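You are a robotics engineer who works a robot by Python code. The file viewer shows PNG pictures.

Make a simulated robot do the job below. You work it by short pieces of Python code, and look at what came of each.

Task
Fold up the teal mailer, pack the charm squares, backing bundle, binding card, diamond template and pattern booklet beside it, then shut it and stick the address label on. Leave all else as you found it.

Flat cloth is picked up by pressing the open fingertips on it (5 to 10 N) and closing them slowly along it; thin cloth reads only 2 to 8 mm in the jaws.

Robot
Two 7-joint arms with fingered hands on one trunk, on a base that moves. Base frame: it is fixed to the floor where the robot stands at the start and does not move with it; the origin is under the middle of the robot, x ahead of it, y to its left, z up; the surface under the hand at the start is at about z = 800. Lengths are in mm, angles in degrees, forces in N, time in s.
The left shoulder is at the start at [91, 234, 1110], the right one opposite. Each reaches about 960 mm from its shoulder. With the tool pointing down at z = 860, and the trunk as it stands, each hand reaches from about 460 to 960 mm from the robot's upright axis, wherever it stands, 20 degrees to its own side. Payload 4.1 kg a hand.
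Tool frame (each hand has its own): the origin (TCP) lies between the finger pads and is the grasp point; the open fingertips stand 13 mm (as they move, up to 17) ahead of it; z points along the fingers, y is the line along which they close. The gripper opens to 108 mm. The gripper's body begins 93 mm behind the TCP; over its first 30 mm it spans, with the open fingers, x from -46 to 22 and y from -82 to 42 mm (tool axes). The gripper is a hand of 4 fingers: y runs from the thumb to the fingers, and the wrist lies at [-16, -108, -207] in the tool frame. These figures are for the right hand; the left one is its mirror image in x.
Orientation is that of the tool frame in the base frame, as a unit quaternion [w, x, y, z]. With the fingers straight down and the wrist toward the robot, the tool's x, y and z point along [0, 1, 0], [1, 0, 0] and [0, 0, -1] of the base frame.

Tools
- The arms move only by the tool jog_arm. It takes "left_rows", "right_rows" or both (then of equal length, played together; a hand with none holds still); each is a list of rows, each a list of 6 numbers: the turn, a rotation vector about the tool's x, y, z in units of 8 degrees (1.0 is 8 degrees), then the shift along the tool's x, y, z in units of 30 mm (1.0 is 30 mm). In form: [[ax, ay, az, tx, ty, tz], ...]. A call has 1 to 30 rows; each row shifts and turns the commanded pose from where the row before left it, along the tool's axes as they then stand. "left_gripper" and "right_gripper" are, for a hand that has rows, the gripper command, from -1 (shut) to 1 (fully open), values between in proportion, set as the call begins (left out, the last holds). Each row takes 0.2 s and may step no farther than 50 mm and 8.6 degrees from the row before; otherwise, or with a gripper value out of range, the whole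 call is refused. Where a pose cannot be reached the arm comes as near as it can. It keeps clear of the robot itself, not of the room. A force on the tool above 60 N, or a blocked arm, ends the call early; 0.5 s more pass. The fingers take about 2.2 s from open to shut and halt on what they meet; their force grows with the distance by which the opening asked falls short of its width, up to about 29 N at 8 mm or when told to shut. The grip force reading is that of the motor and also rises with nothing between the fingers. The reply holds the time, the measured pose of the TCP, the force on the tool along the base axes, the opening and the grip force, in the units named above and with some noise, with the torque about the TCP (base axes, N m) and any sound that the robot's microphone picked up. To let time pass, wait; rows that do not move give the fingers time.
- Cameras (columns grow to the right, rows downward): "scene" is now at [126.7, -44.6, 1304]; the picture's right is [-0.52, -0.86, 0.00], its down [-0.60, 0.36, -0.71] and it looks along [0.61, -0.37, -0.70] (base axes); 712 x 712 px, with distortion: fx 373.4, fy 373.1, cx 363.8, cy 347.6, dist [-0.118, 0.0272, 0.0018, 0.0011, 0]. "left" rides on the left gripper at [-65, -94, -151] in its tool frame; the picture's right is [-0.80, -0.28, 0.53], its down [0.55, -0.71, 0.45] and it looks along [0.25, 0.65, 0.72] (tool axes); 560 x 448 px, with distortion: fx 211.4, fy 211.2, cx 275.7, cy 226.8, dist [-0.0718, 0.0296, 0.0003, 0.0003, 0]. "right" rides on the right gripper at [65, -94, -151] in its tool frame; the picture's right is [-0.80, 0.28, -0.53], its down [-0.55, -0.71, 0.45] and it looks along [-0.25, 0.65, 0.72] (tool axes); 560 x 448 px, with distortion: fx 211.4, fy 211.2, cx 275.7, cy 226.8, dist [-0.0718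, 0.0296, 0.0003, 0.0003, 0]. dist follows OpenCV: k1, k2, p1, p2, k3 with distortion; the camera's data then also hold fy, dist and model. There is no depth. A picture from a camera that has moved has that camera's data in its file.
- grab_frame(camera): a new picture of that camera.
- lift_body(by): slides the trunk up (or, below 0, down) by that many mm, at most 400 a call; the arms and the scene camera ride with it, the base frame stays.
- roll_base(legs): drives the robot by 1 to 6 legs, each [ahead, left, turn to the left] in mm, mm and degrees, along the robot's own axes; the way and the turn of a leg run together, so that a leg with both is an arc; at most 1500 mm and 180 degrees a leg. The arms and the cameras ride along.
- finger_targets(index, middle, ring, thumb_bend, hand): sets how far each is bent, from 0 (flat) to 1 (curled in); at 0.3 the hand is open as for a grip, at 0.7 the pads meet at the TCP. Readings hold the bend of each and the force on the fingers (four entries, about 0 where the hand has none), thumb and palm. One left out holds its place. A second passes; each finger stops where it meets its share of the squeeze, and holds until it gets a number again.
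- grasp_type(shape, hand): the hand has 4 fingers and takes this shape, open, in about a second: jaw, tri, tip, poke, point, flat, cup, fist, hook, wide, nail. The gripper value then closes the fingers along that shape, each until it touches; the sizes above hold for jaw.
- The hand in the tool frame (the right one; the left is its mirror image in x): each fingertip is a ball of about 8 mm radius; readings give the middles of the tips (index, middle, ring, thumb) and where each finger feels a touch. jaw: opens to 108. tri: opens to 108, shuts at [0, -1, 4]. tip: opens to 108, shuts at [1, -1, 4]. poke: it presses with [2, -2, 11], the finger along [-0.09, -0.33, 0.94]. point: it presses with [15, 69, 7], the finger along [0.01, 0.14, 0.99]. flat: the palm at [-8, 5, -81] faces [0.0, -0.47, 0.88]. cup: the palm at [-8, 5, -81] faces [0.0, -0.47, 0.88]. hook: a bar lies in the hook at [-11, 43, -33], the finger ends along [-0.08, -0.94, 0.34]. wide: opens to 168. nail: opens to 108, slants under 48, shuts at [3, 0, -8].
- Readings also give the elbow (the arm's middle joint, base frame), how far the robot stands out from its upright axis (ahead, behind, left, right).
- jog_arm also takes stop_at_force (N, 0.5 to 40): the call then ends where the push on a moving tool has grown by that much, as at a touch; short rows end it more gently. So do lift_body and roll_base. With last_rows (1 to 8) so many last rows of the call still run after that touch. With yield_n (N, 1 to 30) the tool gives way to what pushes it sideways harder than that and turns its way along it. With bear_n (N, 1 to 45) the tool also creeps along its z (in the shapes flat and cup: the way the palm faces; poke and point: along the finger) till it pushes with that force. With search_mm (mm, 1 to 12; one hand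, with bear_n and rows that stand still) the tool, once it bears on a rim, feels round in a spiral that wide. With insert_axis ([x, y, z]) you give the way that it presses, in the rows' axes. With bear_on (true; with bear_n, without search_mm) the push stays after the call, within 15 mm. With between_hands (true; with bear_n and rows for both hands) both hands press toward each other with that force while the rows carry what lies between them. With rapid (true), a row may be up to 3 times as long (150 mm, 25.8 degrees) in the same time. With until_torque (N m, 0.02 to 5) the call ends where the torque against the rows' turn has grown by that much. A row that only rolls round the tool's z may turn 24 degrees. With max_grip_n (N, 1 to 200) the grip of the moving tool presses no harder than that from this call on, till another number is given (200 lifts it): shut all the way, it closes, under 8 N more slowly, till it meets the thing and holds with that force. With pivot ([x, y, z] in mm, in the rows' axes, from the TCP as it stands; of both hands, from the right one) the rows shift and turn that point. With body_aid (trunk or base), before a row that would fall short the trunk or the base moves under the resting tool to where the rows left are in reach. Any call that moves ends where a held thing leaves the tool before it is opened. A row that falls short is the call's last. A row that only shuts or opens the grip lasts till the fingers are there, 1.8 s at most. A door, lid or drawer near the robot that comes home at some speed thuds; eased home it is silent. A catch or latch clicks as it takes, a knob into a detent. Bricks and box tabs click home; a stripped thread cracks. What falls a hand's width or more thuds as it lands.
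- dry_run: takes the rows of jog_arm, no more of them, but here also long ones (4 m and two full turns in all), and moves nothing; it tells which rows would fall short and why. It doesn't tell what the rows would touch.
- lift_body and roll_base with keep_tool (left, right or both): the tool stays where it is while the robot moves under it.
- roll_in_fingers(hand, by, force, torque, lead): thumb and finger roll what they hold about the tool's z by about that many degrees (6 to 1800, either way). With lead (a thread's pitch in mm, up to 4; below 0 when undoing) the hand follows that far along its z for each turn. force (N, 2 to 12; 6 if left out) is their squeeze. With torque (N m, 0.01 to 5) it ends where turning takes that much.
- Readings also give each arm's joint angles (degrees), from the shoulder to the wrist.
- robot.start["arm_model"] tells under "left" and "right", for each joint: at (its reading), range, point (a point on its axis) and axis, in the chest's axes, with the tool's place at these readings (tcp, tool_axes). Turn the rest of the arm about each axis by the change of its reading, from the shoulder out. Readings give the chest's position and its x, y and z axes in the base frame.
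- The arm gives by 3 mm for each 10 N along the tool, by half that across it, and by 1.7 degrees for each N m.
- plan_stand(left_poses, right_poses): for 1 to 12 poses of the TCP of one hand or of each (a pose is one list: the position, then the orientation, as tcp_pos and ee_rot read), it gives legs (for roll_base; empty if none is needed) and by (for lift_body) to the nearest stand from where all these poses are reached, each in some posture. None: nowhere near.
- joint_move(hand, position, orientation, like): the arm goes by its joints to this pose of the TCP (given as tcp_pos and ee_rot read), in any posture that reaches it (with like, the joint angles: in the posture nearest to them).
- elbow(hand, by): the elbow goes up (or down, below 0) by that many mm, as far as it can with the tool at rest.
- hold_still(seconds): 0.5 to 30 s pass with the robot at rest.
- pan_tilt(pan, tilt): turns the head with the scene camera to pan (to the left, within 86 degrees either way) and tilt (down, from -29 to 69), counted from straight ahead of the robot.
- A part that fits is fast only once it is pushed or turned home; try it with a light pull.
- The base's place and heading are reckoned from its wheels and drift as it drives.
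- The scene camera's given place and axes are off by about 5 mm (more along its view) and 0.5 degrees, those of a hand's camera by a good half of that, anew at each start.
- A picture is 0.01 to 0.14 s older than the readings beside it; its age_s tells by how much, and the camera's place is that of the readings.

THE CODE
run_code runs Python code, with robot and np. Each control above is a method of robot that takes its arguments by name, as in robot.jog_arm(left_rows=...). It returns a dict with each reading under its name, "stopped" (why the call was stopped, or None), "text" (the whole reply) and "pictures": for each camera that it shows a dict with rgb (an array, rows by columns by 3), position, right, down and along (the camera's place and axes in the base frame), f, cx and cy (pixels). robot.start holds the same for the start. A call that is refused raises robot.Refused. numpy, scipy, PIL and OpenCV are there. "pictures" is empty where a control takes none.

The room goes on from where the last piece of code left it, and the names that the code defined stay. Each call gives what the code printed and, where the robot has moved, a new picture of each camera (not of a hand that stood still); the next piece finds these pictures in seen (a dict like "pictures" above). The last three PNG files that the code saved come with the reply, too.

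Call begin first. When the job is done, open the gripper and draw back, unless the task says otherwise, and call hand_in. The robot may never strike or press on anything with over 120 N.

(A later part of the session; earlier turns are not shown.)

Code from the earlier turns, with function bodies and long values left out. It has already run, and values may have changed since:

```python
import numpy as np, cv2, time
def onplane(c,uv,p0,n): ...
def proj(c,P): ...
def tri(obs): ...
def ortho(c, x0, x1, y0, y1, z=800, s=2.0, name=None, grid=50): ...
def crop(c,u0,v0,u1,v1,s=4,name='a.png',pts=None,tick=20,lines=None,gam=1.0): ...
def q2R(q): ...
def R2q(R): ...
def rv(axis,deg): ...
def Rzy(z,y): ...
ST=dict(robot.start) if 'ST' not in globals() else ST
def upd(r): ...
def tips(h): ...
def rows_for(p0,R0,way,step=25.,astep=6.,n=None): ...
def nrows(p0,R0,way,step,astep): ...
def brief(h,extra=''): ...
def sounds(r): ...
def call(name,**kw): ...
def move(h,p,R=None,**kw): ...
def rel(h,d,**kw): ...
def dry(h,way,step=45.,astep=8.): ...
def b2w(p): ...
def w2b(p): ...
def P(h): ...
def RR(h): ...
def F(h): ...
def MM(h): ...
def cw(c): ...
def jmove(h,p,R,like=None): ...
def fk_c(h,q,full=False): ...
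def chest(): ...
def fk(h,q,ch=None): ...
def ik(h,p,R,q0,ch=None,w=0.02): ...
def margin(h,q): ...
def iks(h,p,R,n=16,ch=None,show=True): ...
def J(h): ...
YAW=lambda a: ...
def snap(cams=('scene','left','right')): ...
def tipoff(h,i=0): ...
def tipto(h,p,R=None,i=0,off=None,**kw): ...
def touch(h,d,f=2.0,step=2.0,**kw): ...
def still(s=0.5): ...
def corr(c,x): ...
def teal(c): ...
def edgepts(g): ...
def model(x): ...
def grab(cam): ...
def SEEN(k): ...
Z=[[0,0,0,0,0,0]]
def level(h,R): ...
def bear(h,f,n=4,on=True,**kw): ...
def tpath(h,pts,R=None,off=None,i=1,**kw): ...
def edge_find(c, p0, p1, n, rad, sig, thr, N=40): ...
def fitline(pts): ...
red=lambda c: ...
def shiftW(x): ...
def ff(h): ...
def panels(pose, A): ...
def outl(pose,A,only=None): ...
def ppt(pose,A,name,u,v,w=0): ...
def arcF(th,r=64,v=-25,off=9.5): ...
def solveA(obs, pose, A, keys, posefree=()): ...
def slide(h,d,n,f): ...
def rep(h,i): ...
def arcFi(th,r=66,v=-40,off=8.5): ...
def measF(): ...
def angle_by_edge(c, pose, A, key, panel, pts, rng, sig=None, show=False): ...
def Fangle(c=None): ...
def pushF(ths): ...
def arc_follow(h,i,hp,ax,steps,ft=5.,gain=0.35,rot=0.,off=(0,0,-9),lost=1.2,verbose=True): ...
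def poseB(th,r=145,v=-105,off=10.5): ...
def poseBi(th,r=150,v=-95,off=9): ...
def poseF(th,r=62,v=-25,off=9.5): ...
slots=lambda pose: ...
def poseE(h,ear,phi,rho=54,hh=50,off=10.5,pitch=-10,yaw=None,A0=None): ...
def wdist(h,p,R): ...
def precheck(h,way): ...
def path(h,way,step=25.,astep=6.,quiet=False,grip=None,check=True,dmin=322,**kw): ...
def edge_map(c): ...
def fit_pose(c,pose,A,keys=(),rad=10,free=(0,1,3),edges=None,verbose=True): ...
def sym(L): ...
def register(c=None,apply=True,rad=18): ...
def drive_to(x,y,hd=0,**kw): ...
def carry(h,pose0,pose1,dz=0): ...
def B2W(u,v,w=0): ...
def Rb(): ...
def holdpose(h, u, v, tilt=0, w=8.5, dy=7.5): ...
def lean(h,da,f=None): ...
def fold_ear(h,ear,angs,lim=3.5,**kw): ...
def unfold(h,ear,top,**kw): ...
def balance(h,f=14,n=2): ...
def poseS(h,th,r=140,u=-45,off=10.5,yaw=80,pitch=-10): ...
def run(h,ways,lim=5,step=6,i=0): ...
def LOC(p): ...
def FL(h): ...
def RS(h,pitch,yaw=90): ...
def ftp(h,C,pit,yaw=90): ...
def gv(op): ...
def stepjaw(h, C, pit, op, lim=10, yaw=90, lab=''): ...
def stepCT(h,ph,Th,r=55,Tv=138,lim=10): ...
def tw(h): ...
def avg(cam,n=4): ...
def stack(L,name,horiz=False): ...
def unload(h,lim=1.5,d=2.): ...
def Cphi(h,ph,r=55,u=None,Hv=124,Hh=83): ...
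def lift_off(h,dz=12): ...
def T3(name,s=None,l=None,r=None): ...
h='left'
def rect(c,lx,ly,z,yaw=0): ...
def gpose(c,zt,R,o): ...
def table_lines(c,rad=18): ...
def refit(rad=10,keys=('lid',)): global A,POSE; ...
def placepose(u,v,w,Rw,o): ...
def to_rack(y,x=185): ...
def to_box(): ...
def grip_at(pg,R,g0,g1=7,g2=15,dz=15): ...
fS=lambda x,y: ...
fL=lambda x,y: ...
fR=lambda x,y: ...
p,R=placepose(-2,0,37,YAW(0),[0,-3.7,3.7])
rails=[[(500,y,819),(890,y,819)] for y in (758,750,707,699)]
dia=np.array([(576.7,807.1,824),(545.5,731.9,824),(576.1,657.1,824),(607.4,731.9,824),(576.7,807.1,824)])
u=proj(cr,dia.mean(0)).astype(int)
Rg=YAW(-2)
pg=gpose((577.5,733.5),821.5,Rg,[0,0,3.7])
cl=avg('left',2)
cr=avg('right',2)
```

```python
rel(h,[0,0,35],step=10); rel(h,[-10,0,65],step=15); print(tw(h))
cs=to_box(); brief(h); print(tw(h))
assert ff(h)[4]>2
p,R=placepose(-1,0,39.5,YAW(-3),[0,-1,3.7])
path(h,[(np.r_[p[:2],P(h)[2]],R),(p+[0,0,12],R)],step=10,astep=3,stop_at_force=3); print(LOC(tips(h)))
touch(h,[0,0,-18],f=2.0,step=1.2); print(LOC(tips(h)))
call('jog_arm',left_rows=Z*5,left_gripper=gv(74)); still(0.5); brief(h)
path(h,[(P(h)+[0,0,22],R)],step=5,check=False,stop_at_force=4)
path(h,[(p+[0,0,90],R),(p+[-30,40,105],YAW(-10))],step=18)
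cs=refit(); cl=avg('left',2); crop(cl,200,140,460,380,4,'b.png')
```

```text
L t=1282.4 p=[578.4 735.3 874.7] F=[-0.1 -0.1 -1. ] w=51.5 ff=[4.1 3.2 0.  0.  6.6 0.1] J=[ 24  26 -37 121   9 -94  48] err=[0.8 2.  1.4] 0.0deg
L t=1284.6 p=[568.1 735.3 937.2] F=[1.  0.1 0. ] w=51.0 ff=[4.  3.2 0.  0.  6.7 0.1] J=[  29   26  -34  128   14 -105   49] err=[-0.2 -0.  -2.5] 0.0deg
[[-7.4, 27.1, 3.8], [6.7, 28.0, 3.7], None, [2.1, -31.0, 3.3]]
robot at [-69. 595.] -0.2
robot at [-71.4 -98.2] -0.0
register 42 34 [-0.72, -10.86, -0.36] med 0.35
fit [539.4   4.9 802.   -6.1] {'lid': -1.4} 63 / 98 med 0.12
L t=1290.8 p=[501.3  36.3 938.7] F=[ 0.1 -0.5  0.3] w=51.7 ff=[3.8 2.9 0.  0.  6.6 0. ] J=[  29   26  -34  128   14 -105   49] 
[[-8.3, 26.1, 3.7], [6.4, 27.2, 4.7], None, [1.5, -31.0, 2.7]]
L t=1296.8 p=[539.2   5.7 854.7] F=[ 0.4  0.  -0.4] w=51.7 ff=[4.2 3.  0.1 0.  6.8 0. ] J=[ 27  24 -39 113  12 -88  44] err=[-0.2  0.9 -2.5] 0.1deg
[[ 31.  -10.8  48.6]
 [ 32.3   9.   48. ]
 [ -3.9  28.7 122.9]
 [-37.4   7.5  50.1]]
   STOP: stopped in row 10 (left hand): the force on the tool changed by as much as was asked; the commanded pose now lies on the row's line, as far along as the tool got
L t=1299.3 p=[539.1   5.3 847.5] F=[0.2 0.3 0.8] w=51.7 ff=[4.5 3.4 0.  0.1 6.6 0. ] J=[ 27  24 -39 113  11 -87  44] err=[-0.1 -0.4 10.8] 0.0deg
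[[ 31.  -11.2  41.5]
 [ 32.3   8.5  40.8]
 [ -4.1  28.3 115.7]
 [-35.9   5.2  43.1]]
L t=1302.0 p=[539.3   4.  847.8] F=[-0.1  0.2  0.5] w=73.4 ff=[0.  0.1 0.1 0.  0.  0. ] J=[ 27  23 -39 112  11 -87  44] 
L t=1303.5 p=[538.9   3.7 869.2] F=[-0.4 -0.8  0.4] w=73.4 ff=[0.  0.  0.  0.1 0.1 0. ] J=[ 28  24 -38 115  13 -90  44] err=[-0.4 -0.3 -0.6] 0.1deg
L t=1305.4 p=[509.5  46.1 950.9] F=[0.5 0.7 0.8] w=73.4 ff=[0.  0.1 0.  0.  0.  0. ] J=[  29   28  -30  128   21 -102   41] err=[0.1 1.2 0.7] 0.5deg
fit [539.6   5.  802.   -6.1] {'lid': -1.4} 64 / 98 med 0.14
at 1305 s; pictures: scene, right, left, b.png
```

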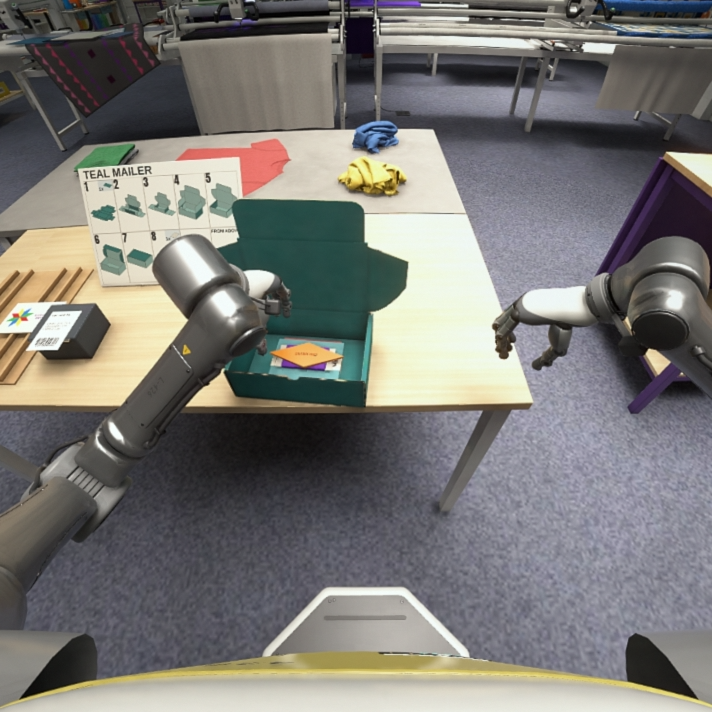

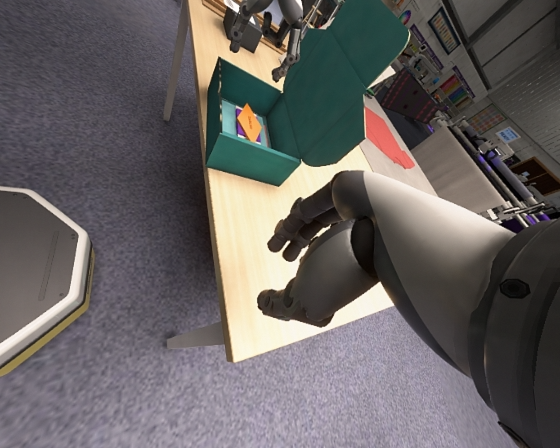

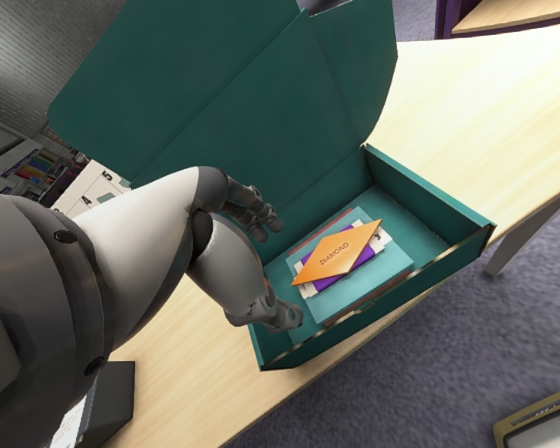

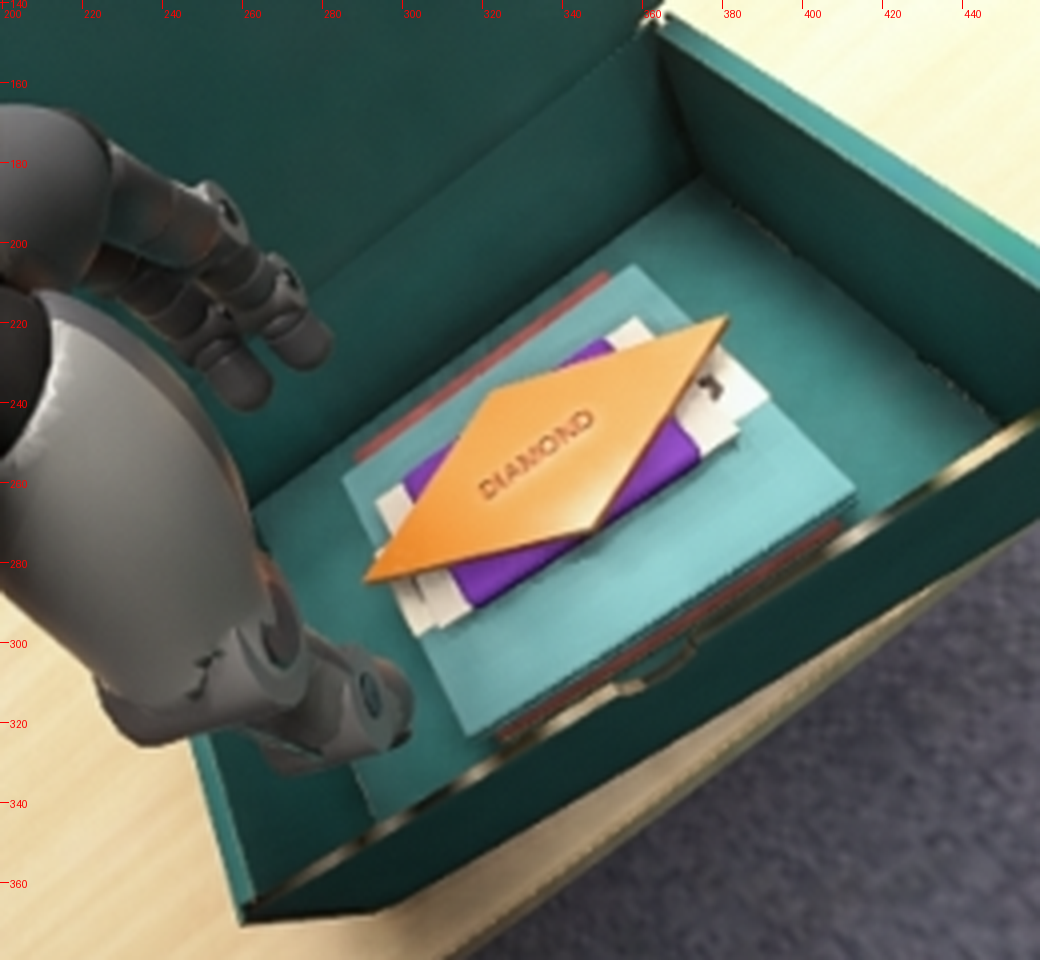

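```python
call('jog_arm',left_rows=Z*4,left_gripper=1)
call('finger_targets',hand=h,index=0.24,middle=0.24,thumb_bend=0.24); still(1.0); print(ST['left_fingertips'],ST['left_gripper_width'])
to_rack(590,x=85)
Rg=YAW(0)@rv([1,0,0],-1); pg=gpose((686.5,731),820.7,Rg,[0,0,3.4])
path(h,[(pg+[0,0,110],Rg),(pg+[0,0,25],Rg)],step=20); still(0.5)
cl=avg('left',3); cr=avg('right',3)
rails=[[(500,y,819),(890,y,819)] for y in (758.5,750.5,708.5,700.5)]
bk=rect((686.5,731),105.5,148,822.5)
crop(cl,200,170,420,400,4.5,'b.png',lines=[bk]+rails,tick=10)
u=proj(cr,np.mean(bk,0)).astype(int); crop(cr,u[0]-50,u[1]-50,u[0]+50,u[1]+50,9,'c.png',lines=[bk],tick=10)
print(tips(h))
```

```text
[[-9.2, 69.1, 1.1], [9.1, 73.2, 2.7], [26.7, -8.4, -60.6], [8.5, -65.2, 0.7]] 120.0
robot at [-76.4 593.4] 0.5
robot at [ 88.8 585.7] 0.1
register 54 10 [0.02, 3.39, -0.23] med 0.31
L t=1320.9 p=[689.5 730.5 846. ] F=[-0.1  0.5  0.7] w=122.0 ff=[0.  0.  0.1 0.  0.  0. ] J=[ 24  23 -38 114   6 -90  49] err=[ 3.1 -0.5 -3.1] 0.2deg
[[758.9 721.3 847.3]
 [762.6 739.8 844.7]
 [679.9 757.3 906.5]
 [621.8 738.5 845.1]]
at 1321 s; pictures: scene, right, left, b.png, c.png
```

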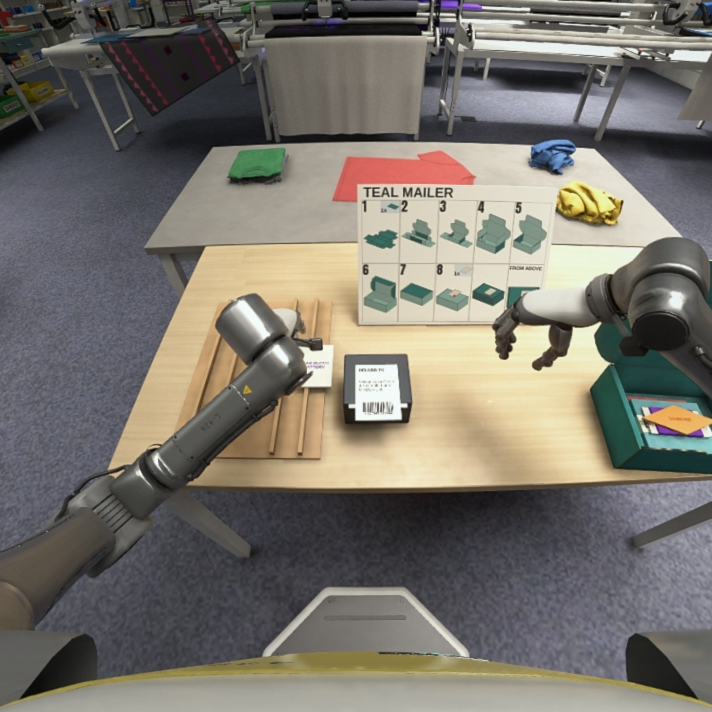

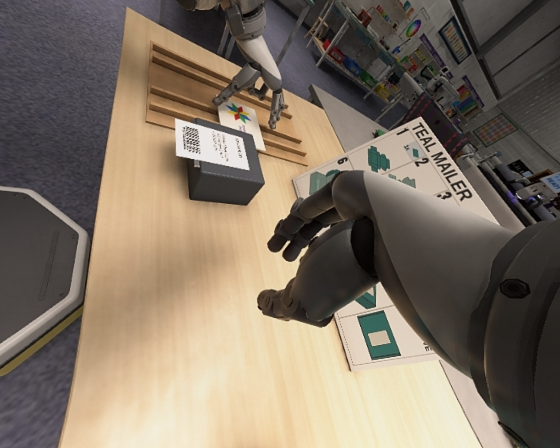

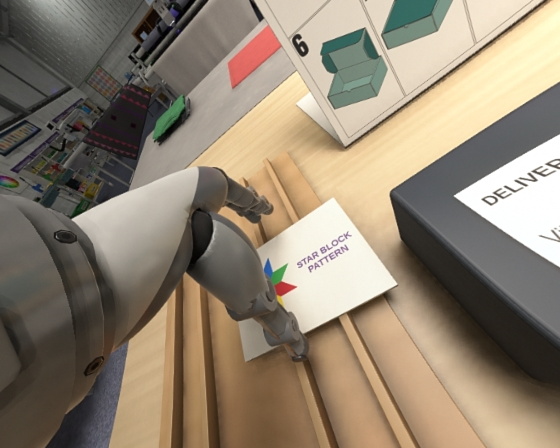

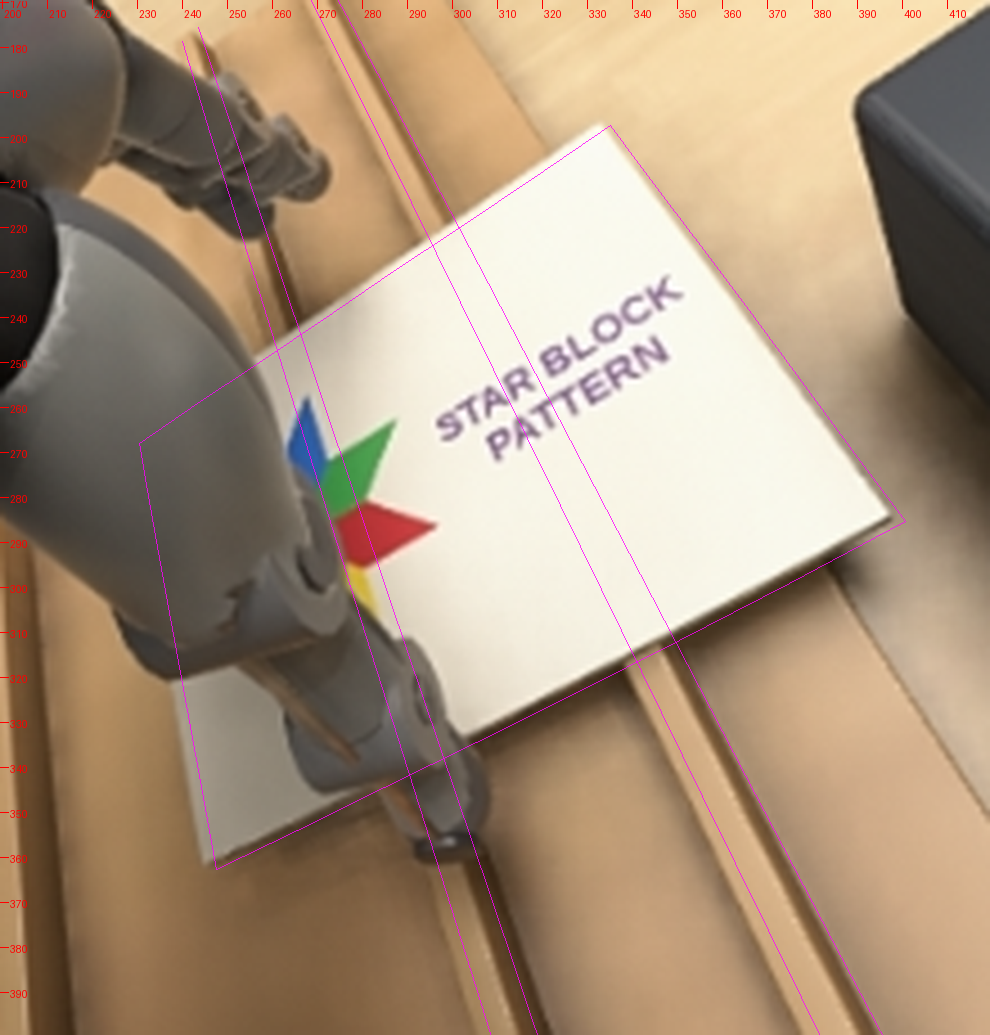

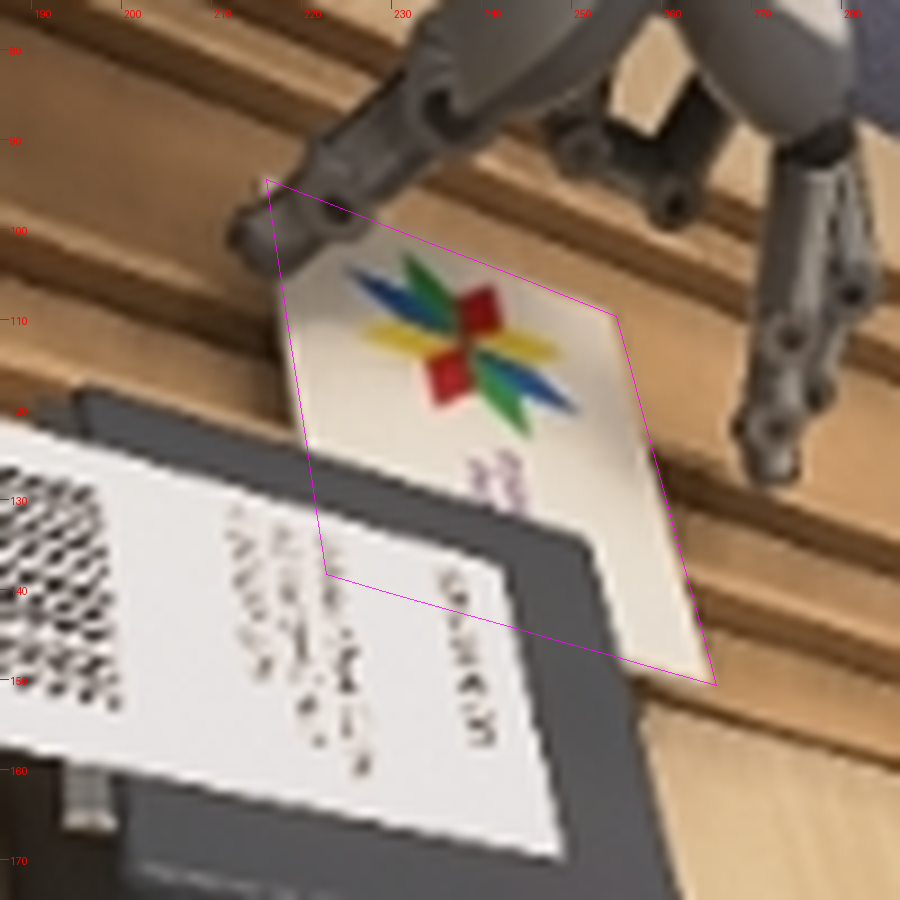

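```python
pg=gpose((683,731),820.3,Rg,[0,0,3.4])
path(h,[(pg+[0,0,10],Rg),(pg,Rg)],step=4,stop_at_force=3); still(0.5); print(tips(h),ff(h))
if ff(h).max()<0.5:
    r=call('jog_arm',left_rows=Z*4,left_gripper=-1,max_grip_n=4); still(1.0); brief(h); print(tips(h),tw(h))
    r=call('jog_arm',left_rows=Z*4,left_gripper=-1,max_grip_n=7); still(0.5); brief(h)
    rel(h,[0,0,12],step=3); r=still(1.0); brief(h); print(ST['left_mean force'],tw(h))
cl=avg('left',2); crop(cl,200,170,420,400,4.5,'b.png'); cr=avg('right',2); crop(cr,190,60,290,160,9,'c.png')
```

```text
L t=1323.2 p=[683.  731.1 824.8] F=[-0.2  0.9  0.4] w=122.1 ff=[0.1 0.1 0.1 0.1 0.  0. ] J=[ 22  23 -40 113   4 -87  50] err=[0.  0.1 1.1] 0.1deg
[[752.3 721.7 825.9]
 [756.1 740.2 823.3]
 [673.4 757.9 885.1]
 [615.3 739.3 823.7]] [0.  0.1 0.  0.  0.1 0. ]
L t=1326.2 p=[683.  731.2 825.1] F=[ 0.6 -0.2  1.1] w=105.7 ff=[1.6 2.1 0.  0.  3.  0. ] J=[ 22  23 -40 113   4 -88  50] 
[[742.4 721.9 821.1]
 [741.3 740.4 822.1]
 [676.8 758.3 891.8]
 [622.4 736.9 822. ]] [[-10.0, 50.5, 2.0], [9.1, 52.0, 3.9], None, [7.0, -52.8, -0.4]]
L t=1328.0 p=[682.9 731.2 825. ] F=[-0.4  0.6  0.3] w=101.7 ff=[2.6 3.7 0.1 0.1 6.  0.1] J=[ 22  23 -40 113   4 -87  50] 
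L t=1329.3 p=[682.5 730.5 836.9] F=[ 1.2 -0.2 -1.3] w=101.9 ff=[1.9 3.4 0.  0.  5.3 0.1] J=[ 23  23 -39 115   5 -89  50] err=[-0.4 -0.7 -0.1] 0.0deg
L t=1330.3 p=[682.6 730.5 836.8] F=[-0.7  0.5 -0.1] w=101.8 ff=[2.5 3.3 0.  0.  5.3 0. ] J=[ 23  23 -39 114   5 -89  50] 
[-0.04, -0.06, -0.48] [[-9.5, 50.8, 3.1], [9.1, 51.6, 4.1], None, [6.7, -53.9, 0.6]]
at 1330 s; pictures: scene, left, b.png, c.png
```

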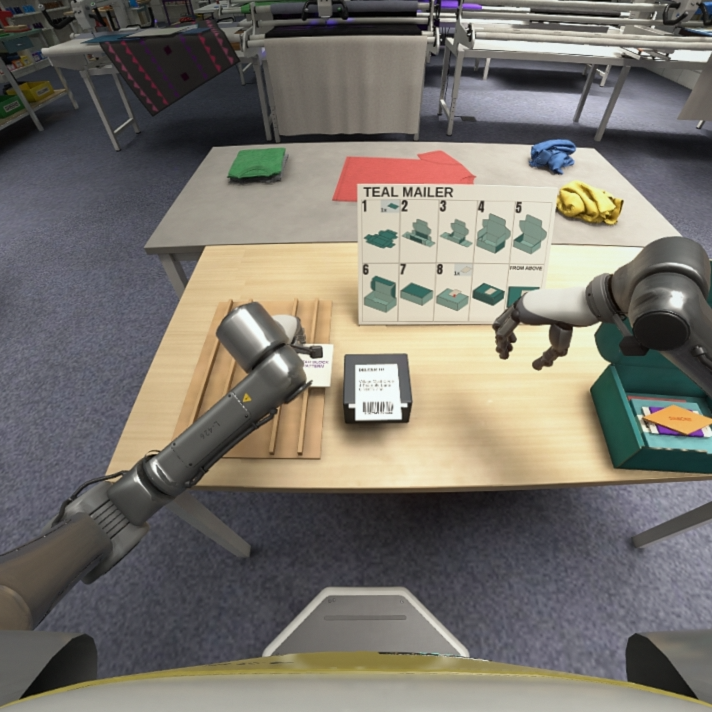

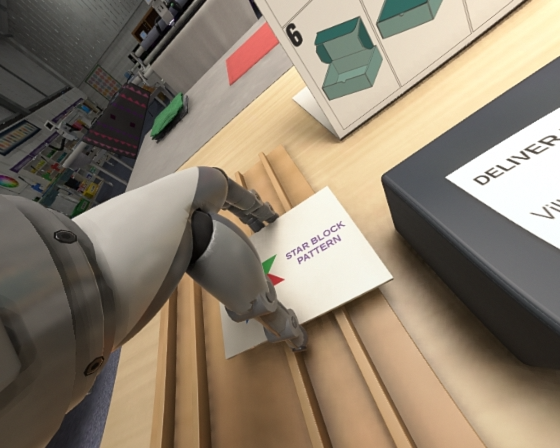

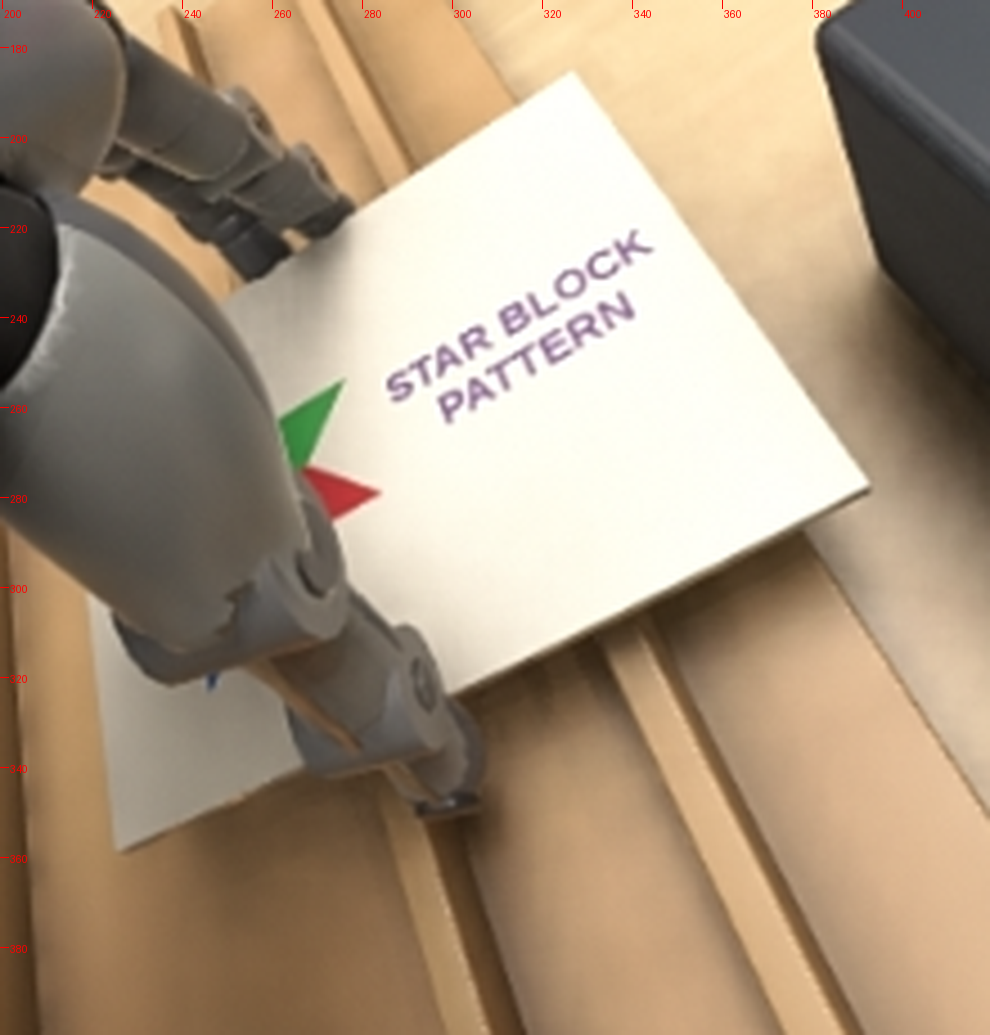

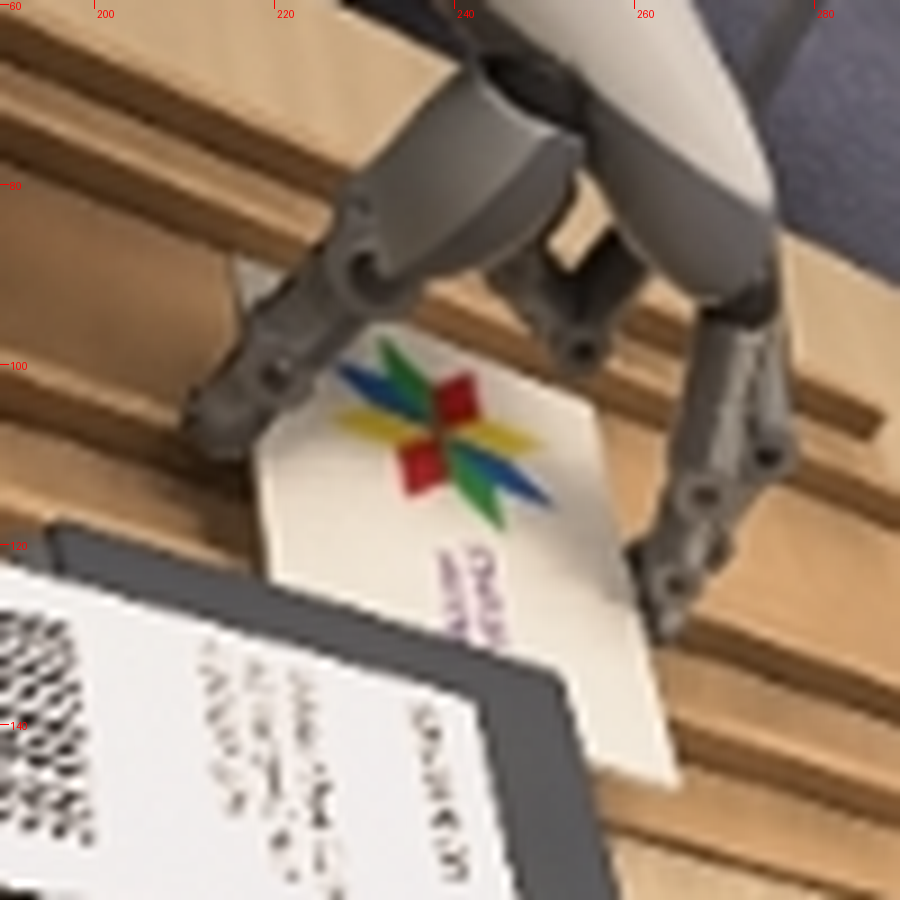

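```python
rel(h,[0,0,35],step=10); rel(h,[-25,0,65],step=15); print(tw(h))
cs=to_box(); brief(h); print(tw(h))
assert ff(h)[4]>2
p,R=placepose(0.5,0,46,Rg,[1.5,-1.2,3.4])
path(h,[(np.r_[p[:2],P(h)[2]],R),(p+[0,0,12],R)],step=8,astep=3,stop_at_force=3); print(LOC(tips(h)))
touch(h,[0,0,-18],f=1.5,step=1.2); print(LOC(tips(h)),tw(h))
call('finger_targets',hand=h,index=0.27,middle=0.28,thumb_bend=0.24); still(0.8); brief(h); print(LOC(tips(h)))
cl=avg('left',2); crop(cl,200,140,460,380,4,'b.png')
```

```text
L t=1331.6 p=[681.7 731.2 871.4] F=[-0.5 -0.2  0.2] w=101.6 ff=[2.3 3.1 0.  0.  5.5 0. ] J=[ 25  23 -38 117   7 -94  49] err=[-0.9  0.7 -0.4] 0.0deg
L t=1333.1 p=[658.4 732.2 937.1] F=[ 0.2 -0.1 -0.2] w=101.2 ff=[2.4 3.2 0.  0.  5.7 0.1] J=[  28   23  -35  127    9 -106   49] err=[1.7 1.  0.7] 0.0deg
[[-9.1, 51.2, 2.7], [9.4, 50.9, 4.3], None, [7.4, -53.2, -0.8]]
robot at [-70.5 590.7] 0.1
robot at [-74.7 -92. ] 0.2
register 44 34 [-0.06, -11.09, -0.46] med 0.27
fit [539.6   5.4 802.   -6.2] {'lid': -1.4} 65 / 98 med 0.13
L t=1339.7 p=[497.9  33.6 936.6] F=[ 0.2 -0.6 -1. ] w=101.2 ff=[2.1 3.2 0.  0.1 5.1 0. ] J=[  28   23  -35  126    9 -106   49] 
[[-9.1, 49.5, 3.8], [10.6, 50.9, 3.8], None, [7.2, -53.8, -0.7]]
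L t=1345.2 p=[540.8   3.7 862.7] F=[ 0.1 -0.4 -0.1] w=101.4 ff=[2.4 3.  0.1 0.  5.4 0. ] J=[ 27  21 -39 112   8 -89  45] err=[-0.3 -0.1 -0.7] 0.2deg
[[ 58.3 -10.7  56.5]
 [ 58.4   6.9  57.8]
 [ -4.4  25.  131.5]
 [-59.4   5.7  57.2]]
   STOP: stopped in row 12 (left hand): the force on the tool changed by as much as was asked; the commanded pose now lies on the row's line, as far along as the tool got
L t=1348.2 p=[541.4   4.5 852.1] F=[ 0.8 -0.2 -0.6] w=101.7 ff=[2.4 3.1 0.1 0.1 5.3 0. ] J=[ 26  21 -39 111   7 -87  45] err=[0.6 0.8 7.4] 0.0deg
[[ 58.8  -9.8  46. ]
 [ 57.9   8.5  46.4]
 [ -4.   26.  120.9]
 [-58.9   6.5  46.5]] [[-8.6, 49.9, 3.8], [9.3, 51.0, 4.1], None, [7.1, -53.9, 0.9]]
L t=1350.2 p=[541.1   4.8 852. ] F=[ 0.5 -0.2 -0.9] w=118.5 ff=[0.  0.  0.  0.  0.  0.1] J=[ 26  21 -39 111   8 -88  45] 
[[ 67.5  -9.8  49.1]
 [ 66.   10.3  47.9]
 [ -3.8  26.1 120.9]
 [-65.8   7.4  49.7]]
at 1350 s; pictures: scene, right, left, b.png
```

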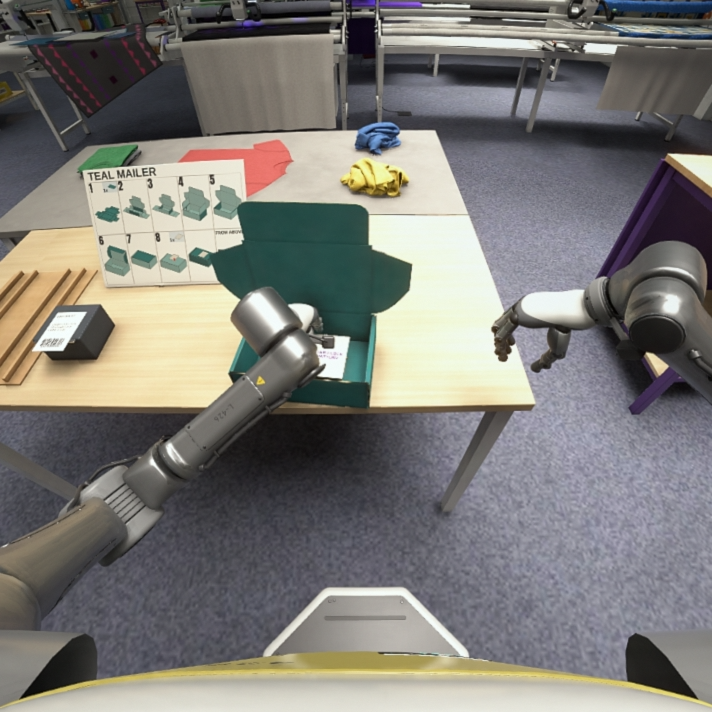

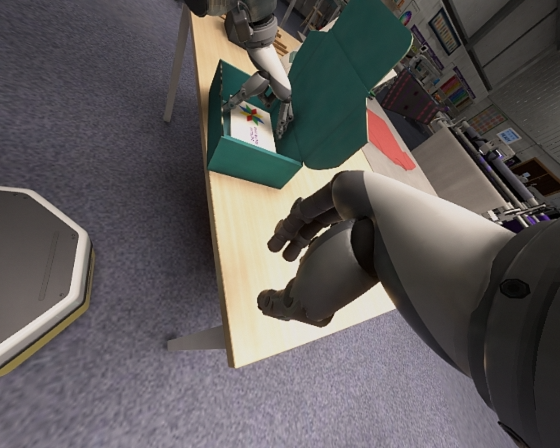

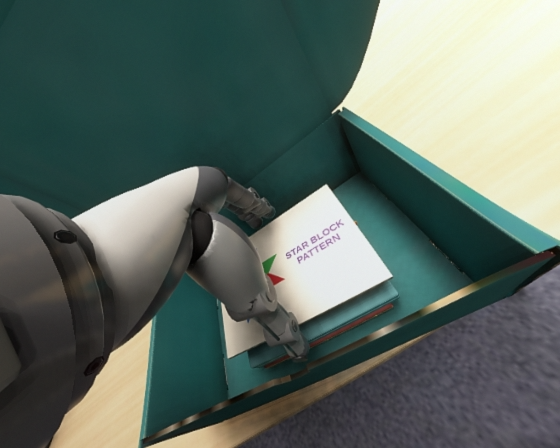

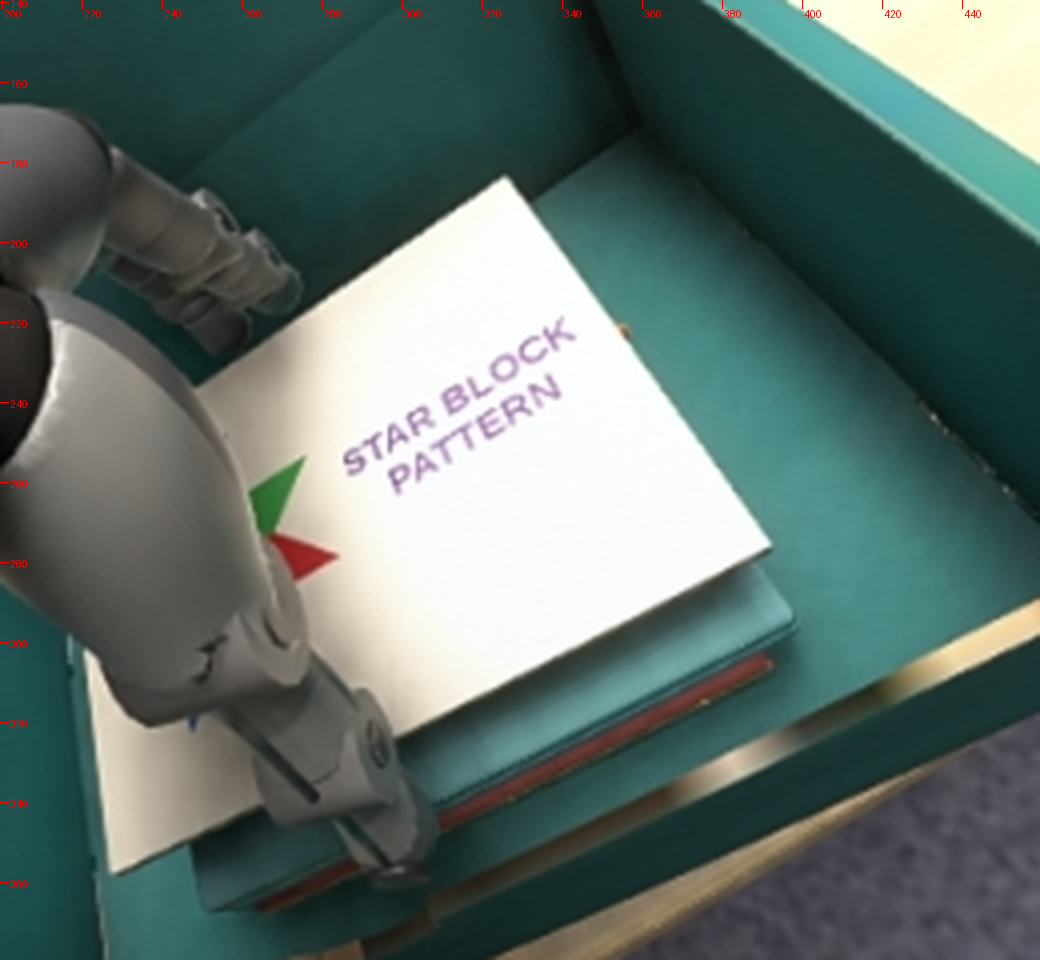

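```python
path(h,[(P(h)+[-1,0,22],R)],step=5,check=False,stop_at_force=4); call('jog_arm',left_rows=Z*3,left_gripper=0.3)
path(h,[(p+[-3,0,80],R),(p+[-30,60,100],YAW(-20)),(np.array([440,200,960.]),YAW(-55))],step=18)
cs=refit(); crop(cs,200,180,440,420,4,'a.png')
```

```text
L t=1351.6 p=[540.2   3.1 874. ] F=[ 0.1 -0.2 -0.3] w=118.5 ff=[0.1 0.  0.  0.1 0.  0. ] J=[ 28  21 -38 114   9 -91  45] err=[ 0.  -1.7  0. ] 0.2deg
L t=1357.4 p=[438.3 203.5 957.9] F=[-0.2  0.   0. ] w=70.4 ff=[0.  0.  0.  0.1 0.  0.1] J=[ 13  51  -3 130  73 -85 -11] err=[-1.7  3.5 -2.1] 0.7deg
fit [539.7   5.2 802.   -6.2] {'lid': -1.4} 73 / 98 med 0.11
at 1357 s; pictures: scene, left, a.png
```

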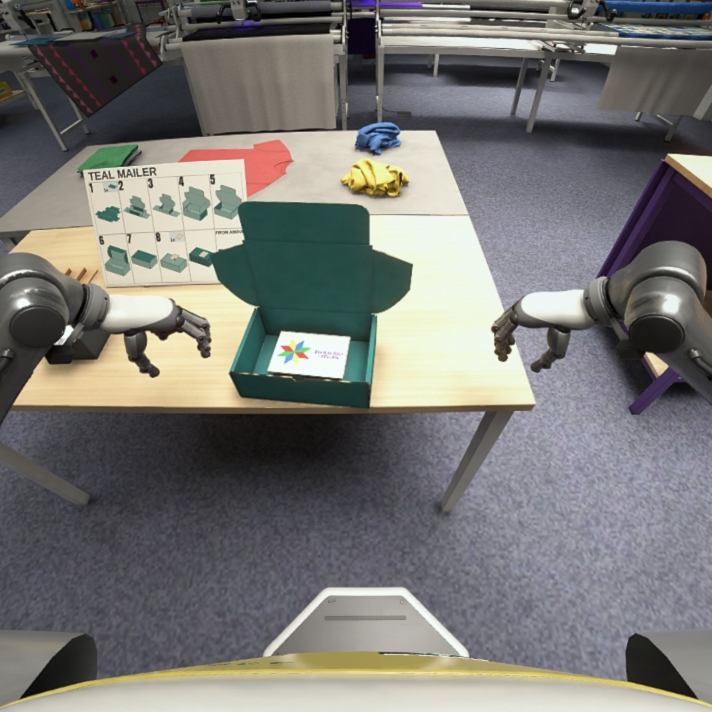

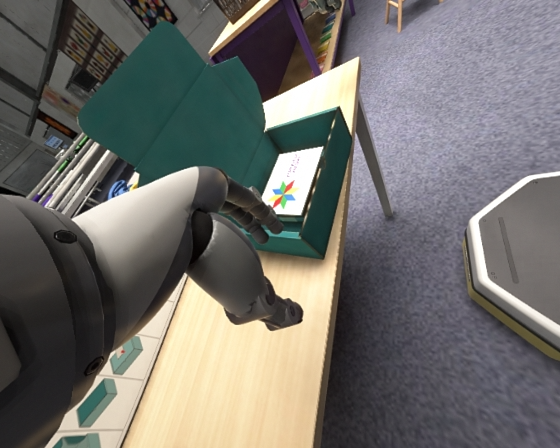

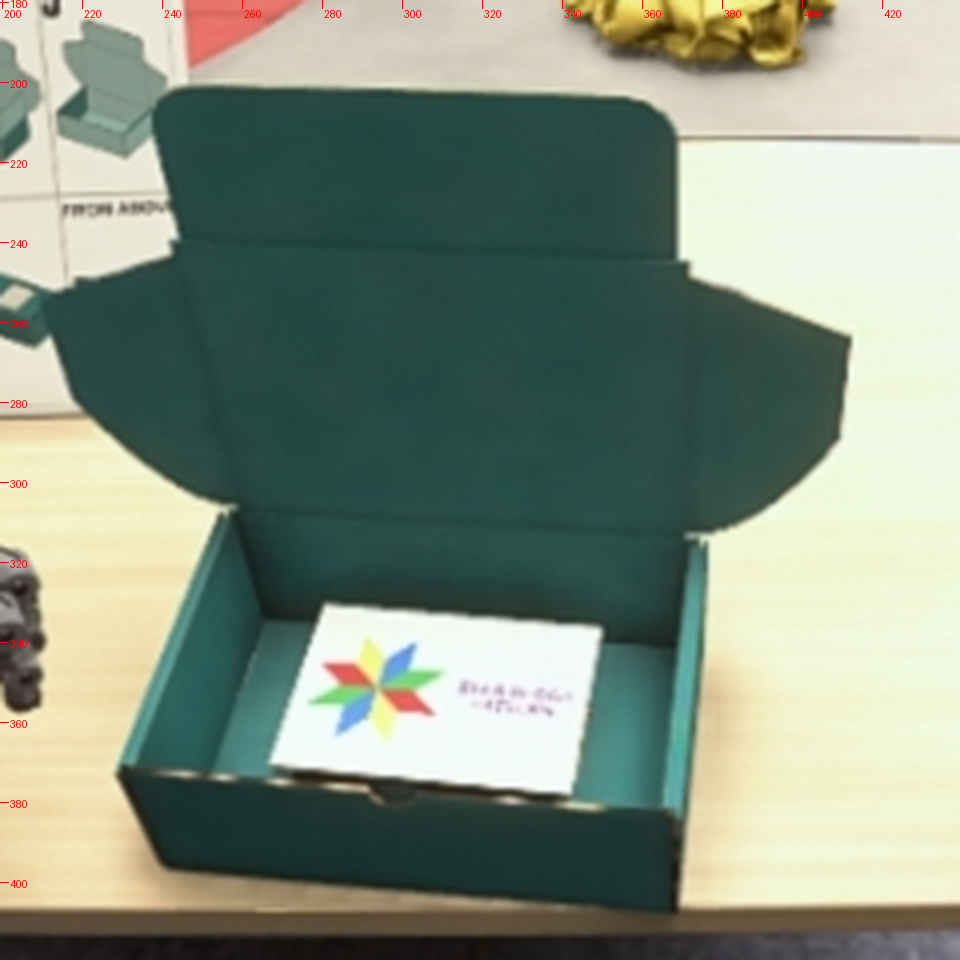

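```python
drive_to(-70,5); register(avg('scene',2)); cs=refit()
def flatidx(h):
    call('grasp_type',shape='flat',hand=h); call('finger_targets',hand=h,middle=0.9,ring=0.9); still(2.0); print(ST[h+'_fingertips'])
flatidx('right')
Rn=YAW(35)@rv([1,0,0],-5); t0=B2W(-84-2-8-20,-95,40); o=tipoff('right',0)
way=[(t0+[-20,-60,110]-Rn@o,Rn),(t0+[-10,0,40]-Rn@o,Rn),(t0-Rn@o,Rn)]
q=J('right')
for w in way:
    q,e=ik('right',w[0],w[1],q); print(np.round(q),round(e,1),round(margin('right',q)),round(wdist('right',*w)))
r=dry('right',way)
```

```text
robot at [-65.4   2.7] -0.1
register 60 28 [-0.22, 0.28, -0.0] med 0.30
fit [539.6   4.6 802.   -6.2] {'lid': -1.4} 69 / 98 med 0.13
[[13.0, 103.5, -27.3], [-11.6, -18.0, -27.7], [-26.0, -20.2, -36.6], [14.3, 53.3, -29.3]]
[   3.    5.    4.  142.   37. -113.  -13.] 53.3 2 254
[ -10.  -21.   -6.  142.    5. -101.  -39.] 0.5 2 299
[-13. -20.  -5. 136.   7. -93. -42.] 0.0 3 334
right hand would fall short: row 1 (row 1: joint 3, 4 at its end (1 is at the shoulder); short by 7.0 mm and 1.0 degrees; another posture of the arm reaches the last pose; with body_aid the robot looks for a place from which the rows are in reach)
right fingertips at the last pose, as now bent (base frame): [[151.0, -586.0, 842.0], [44.0, -649.0, 831.0], [47.0, -664.0, 840.0], [103.0, -602.0, 840.0]]
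at 1363 s; pictures: scene, right, left
```

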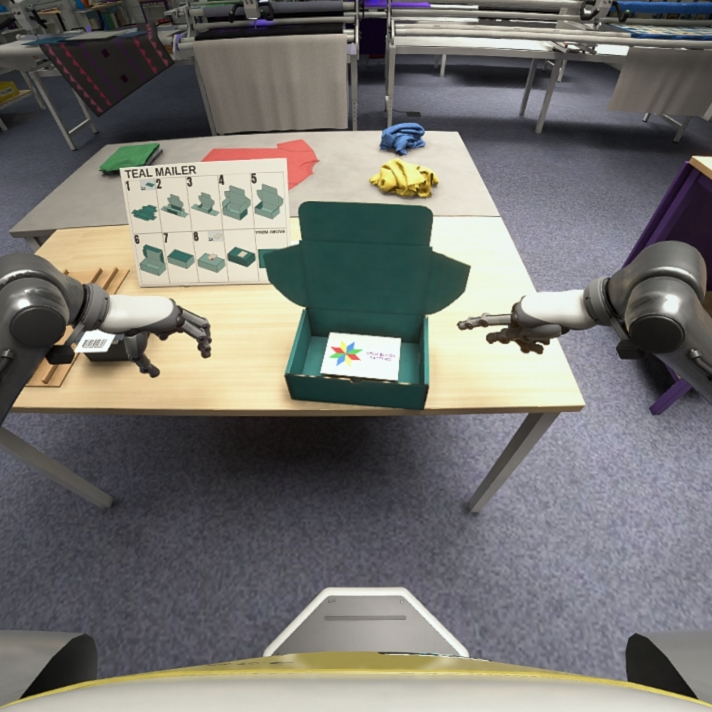

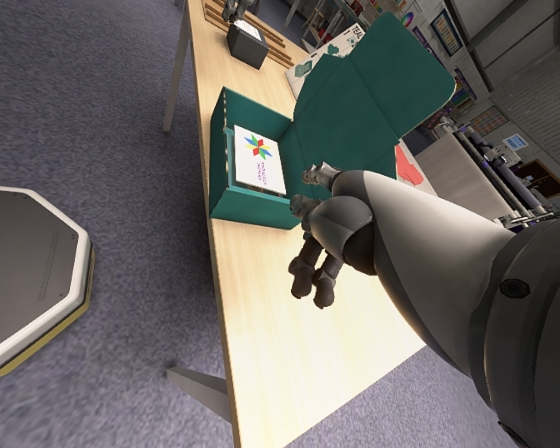

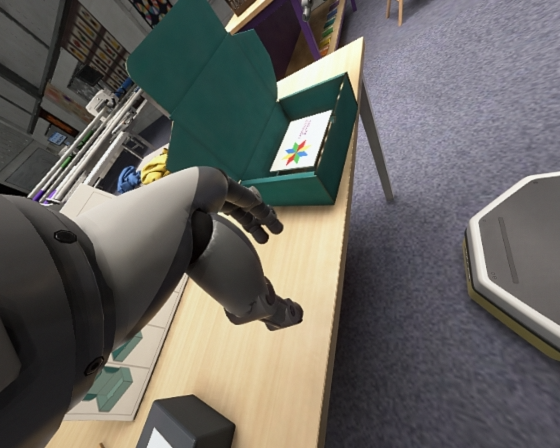

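```python
Rn=YAW(45)@rv([1,0,0],-17); t0=B2W(-84-2-8-14,-85,68); o=tipoff('right',0)
way=[(t0+[0,-90,75]-Rn@o,Rn),(t0+[-5,-50,20]-Rn@o,Rn),(t0-Rn@o,Rn)]
q=J('right')
for w in way:
    q,e=ik('right',w[0],w[1],q); print(np.round(q),round(e,1),round(margin('right',q)),round(wdist('right',*w)))
path('right',way,step=15,stop_at_force=4,dmin=310); print(tips('right'))
for k in range(3):
    r=touch('right',[14,0,0],f=5,step=2); cs=refit(); print(tips('right')[0])
    if r['stopped']: break
```

```text
[ -9.  53. -18. 142.  45. -49.   3.] 0.1 2 335
[ -9.  44. -25. 137.  35. -49.  -0.] 0.0 7 355
[ -7.  35. -31. 135.  26. -52.   0.] 0.0 9 364
R t=1372.7 p=[ 368.3 -141.7  813.8] F=[ 0.9 -0.7 -0.5] w=35.0 ff=[0.1 0.  0.  0.1 0.  0. ] J=[ -9  30 -27 135  29 -57  -6] err=[0.3 0.2 0.2] 0.2deg
[[ 423.4  -67.9  869.9]
 [ 356.9 -167.5  850. ]
 [ 365.7 -182.4  853.8]
 [ 388.1 -101.4  857.3]]
R t=1374.5 p=[ 382.8 -142.5  814.1] F=[-0.4 -1.2  0.5] w=35.2 ff=[0.8 0.1 0.1 0.1 0.  0.1] J=[ -7  30 -27 134  30 -57  -6] err=[ 0.6 -0.8  0.3] 0.0deg
fit [539.6   4.5 802.   -6.1] {'lid': -1.3} 71 / 98 med 0.13
[438.  -67.3 869.8]
R t=1376.4 p=[ 396.2 -140.9  812.4] F=[-0.4  0.6 -0.2] w=35.0 ff=[0.6 0.  0.  0.  0.  0. ] J=[ -6  29 -26 132  31 -57  -7] err=[-0.6  1.6 -1.7] 0.0deg
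fit [550.2   4.5 802.   -3.4] {'lid': -1.2} 73 / 98 med 0.14
[449.8 -66.5 866.8]
R t=1378.1 p=[ 410.8 -143.   813.9] F=[-1.2 -0.   0. ] w=34.8 ff=[1.4 0.  0.1 0.1 0.  0. ] J=[ -4  29 -26 130  32 -57  -7] err=[ 0.7 -2.1  1.5] 0.0deg
fit [560.8   4.9 802.   -0.6] {'lid': -1.1} 76 / 98 med 0.14
[464.5 -68.5 868.3]
at 1378 s; pictures: scene, right
```

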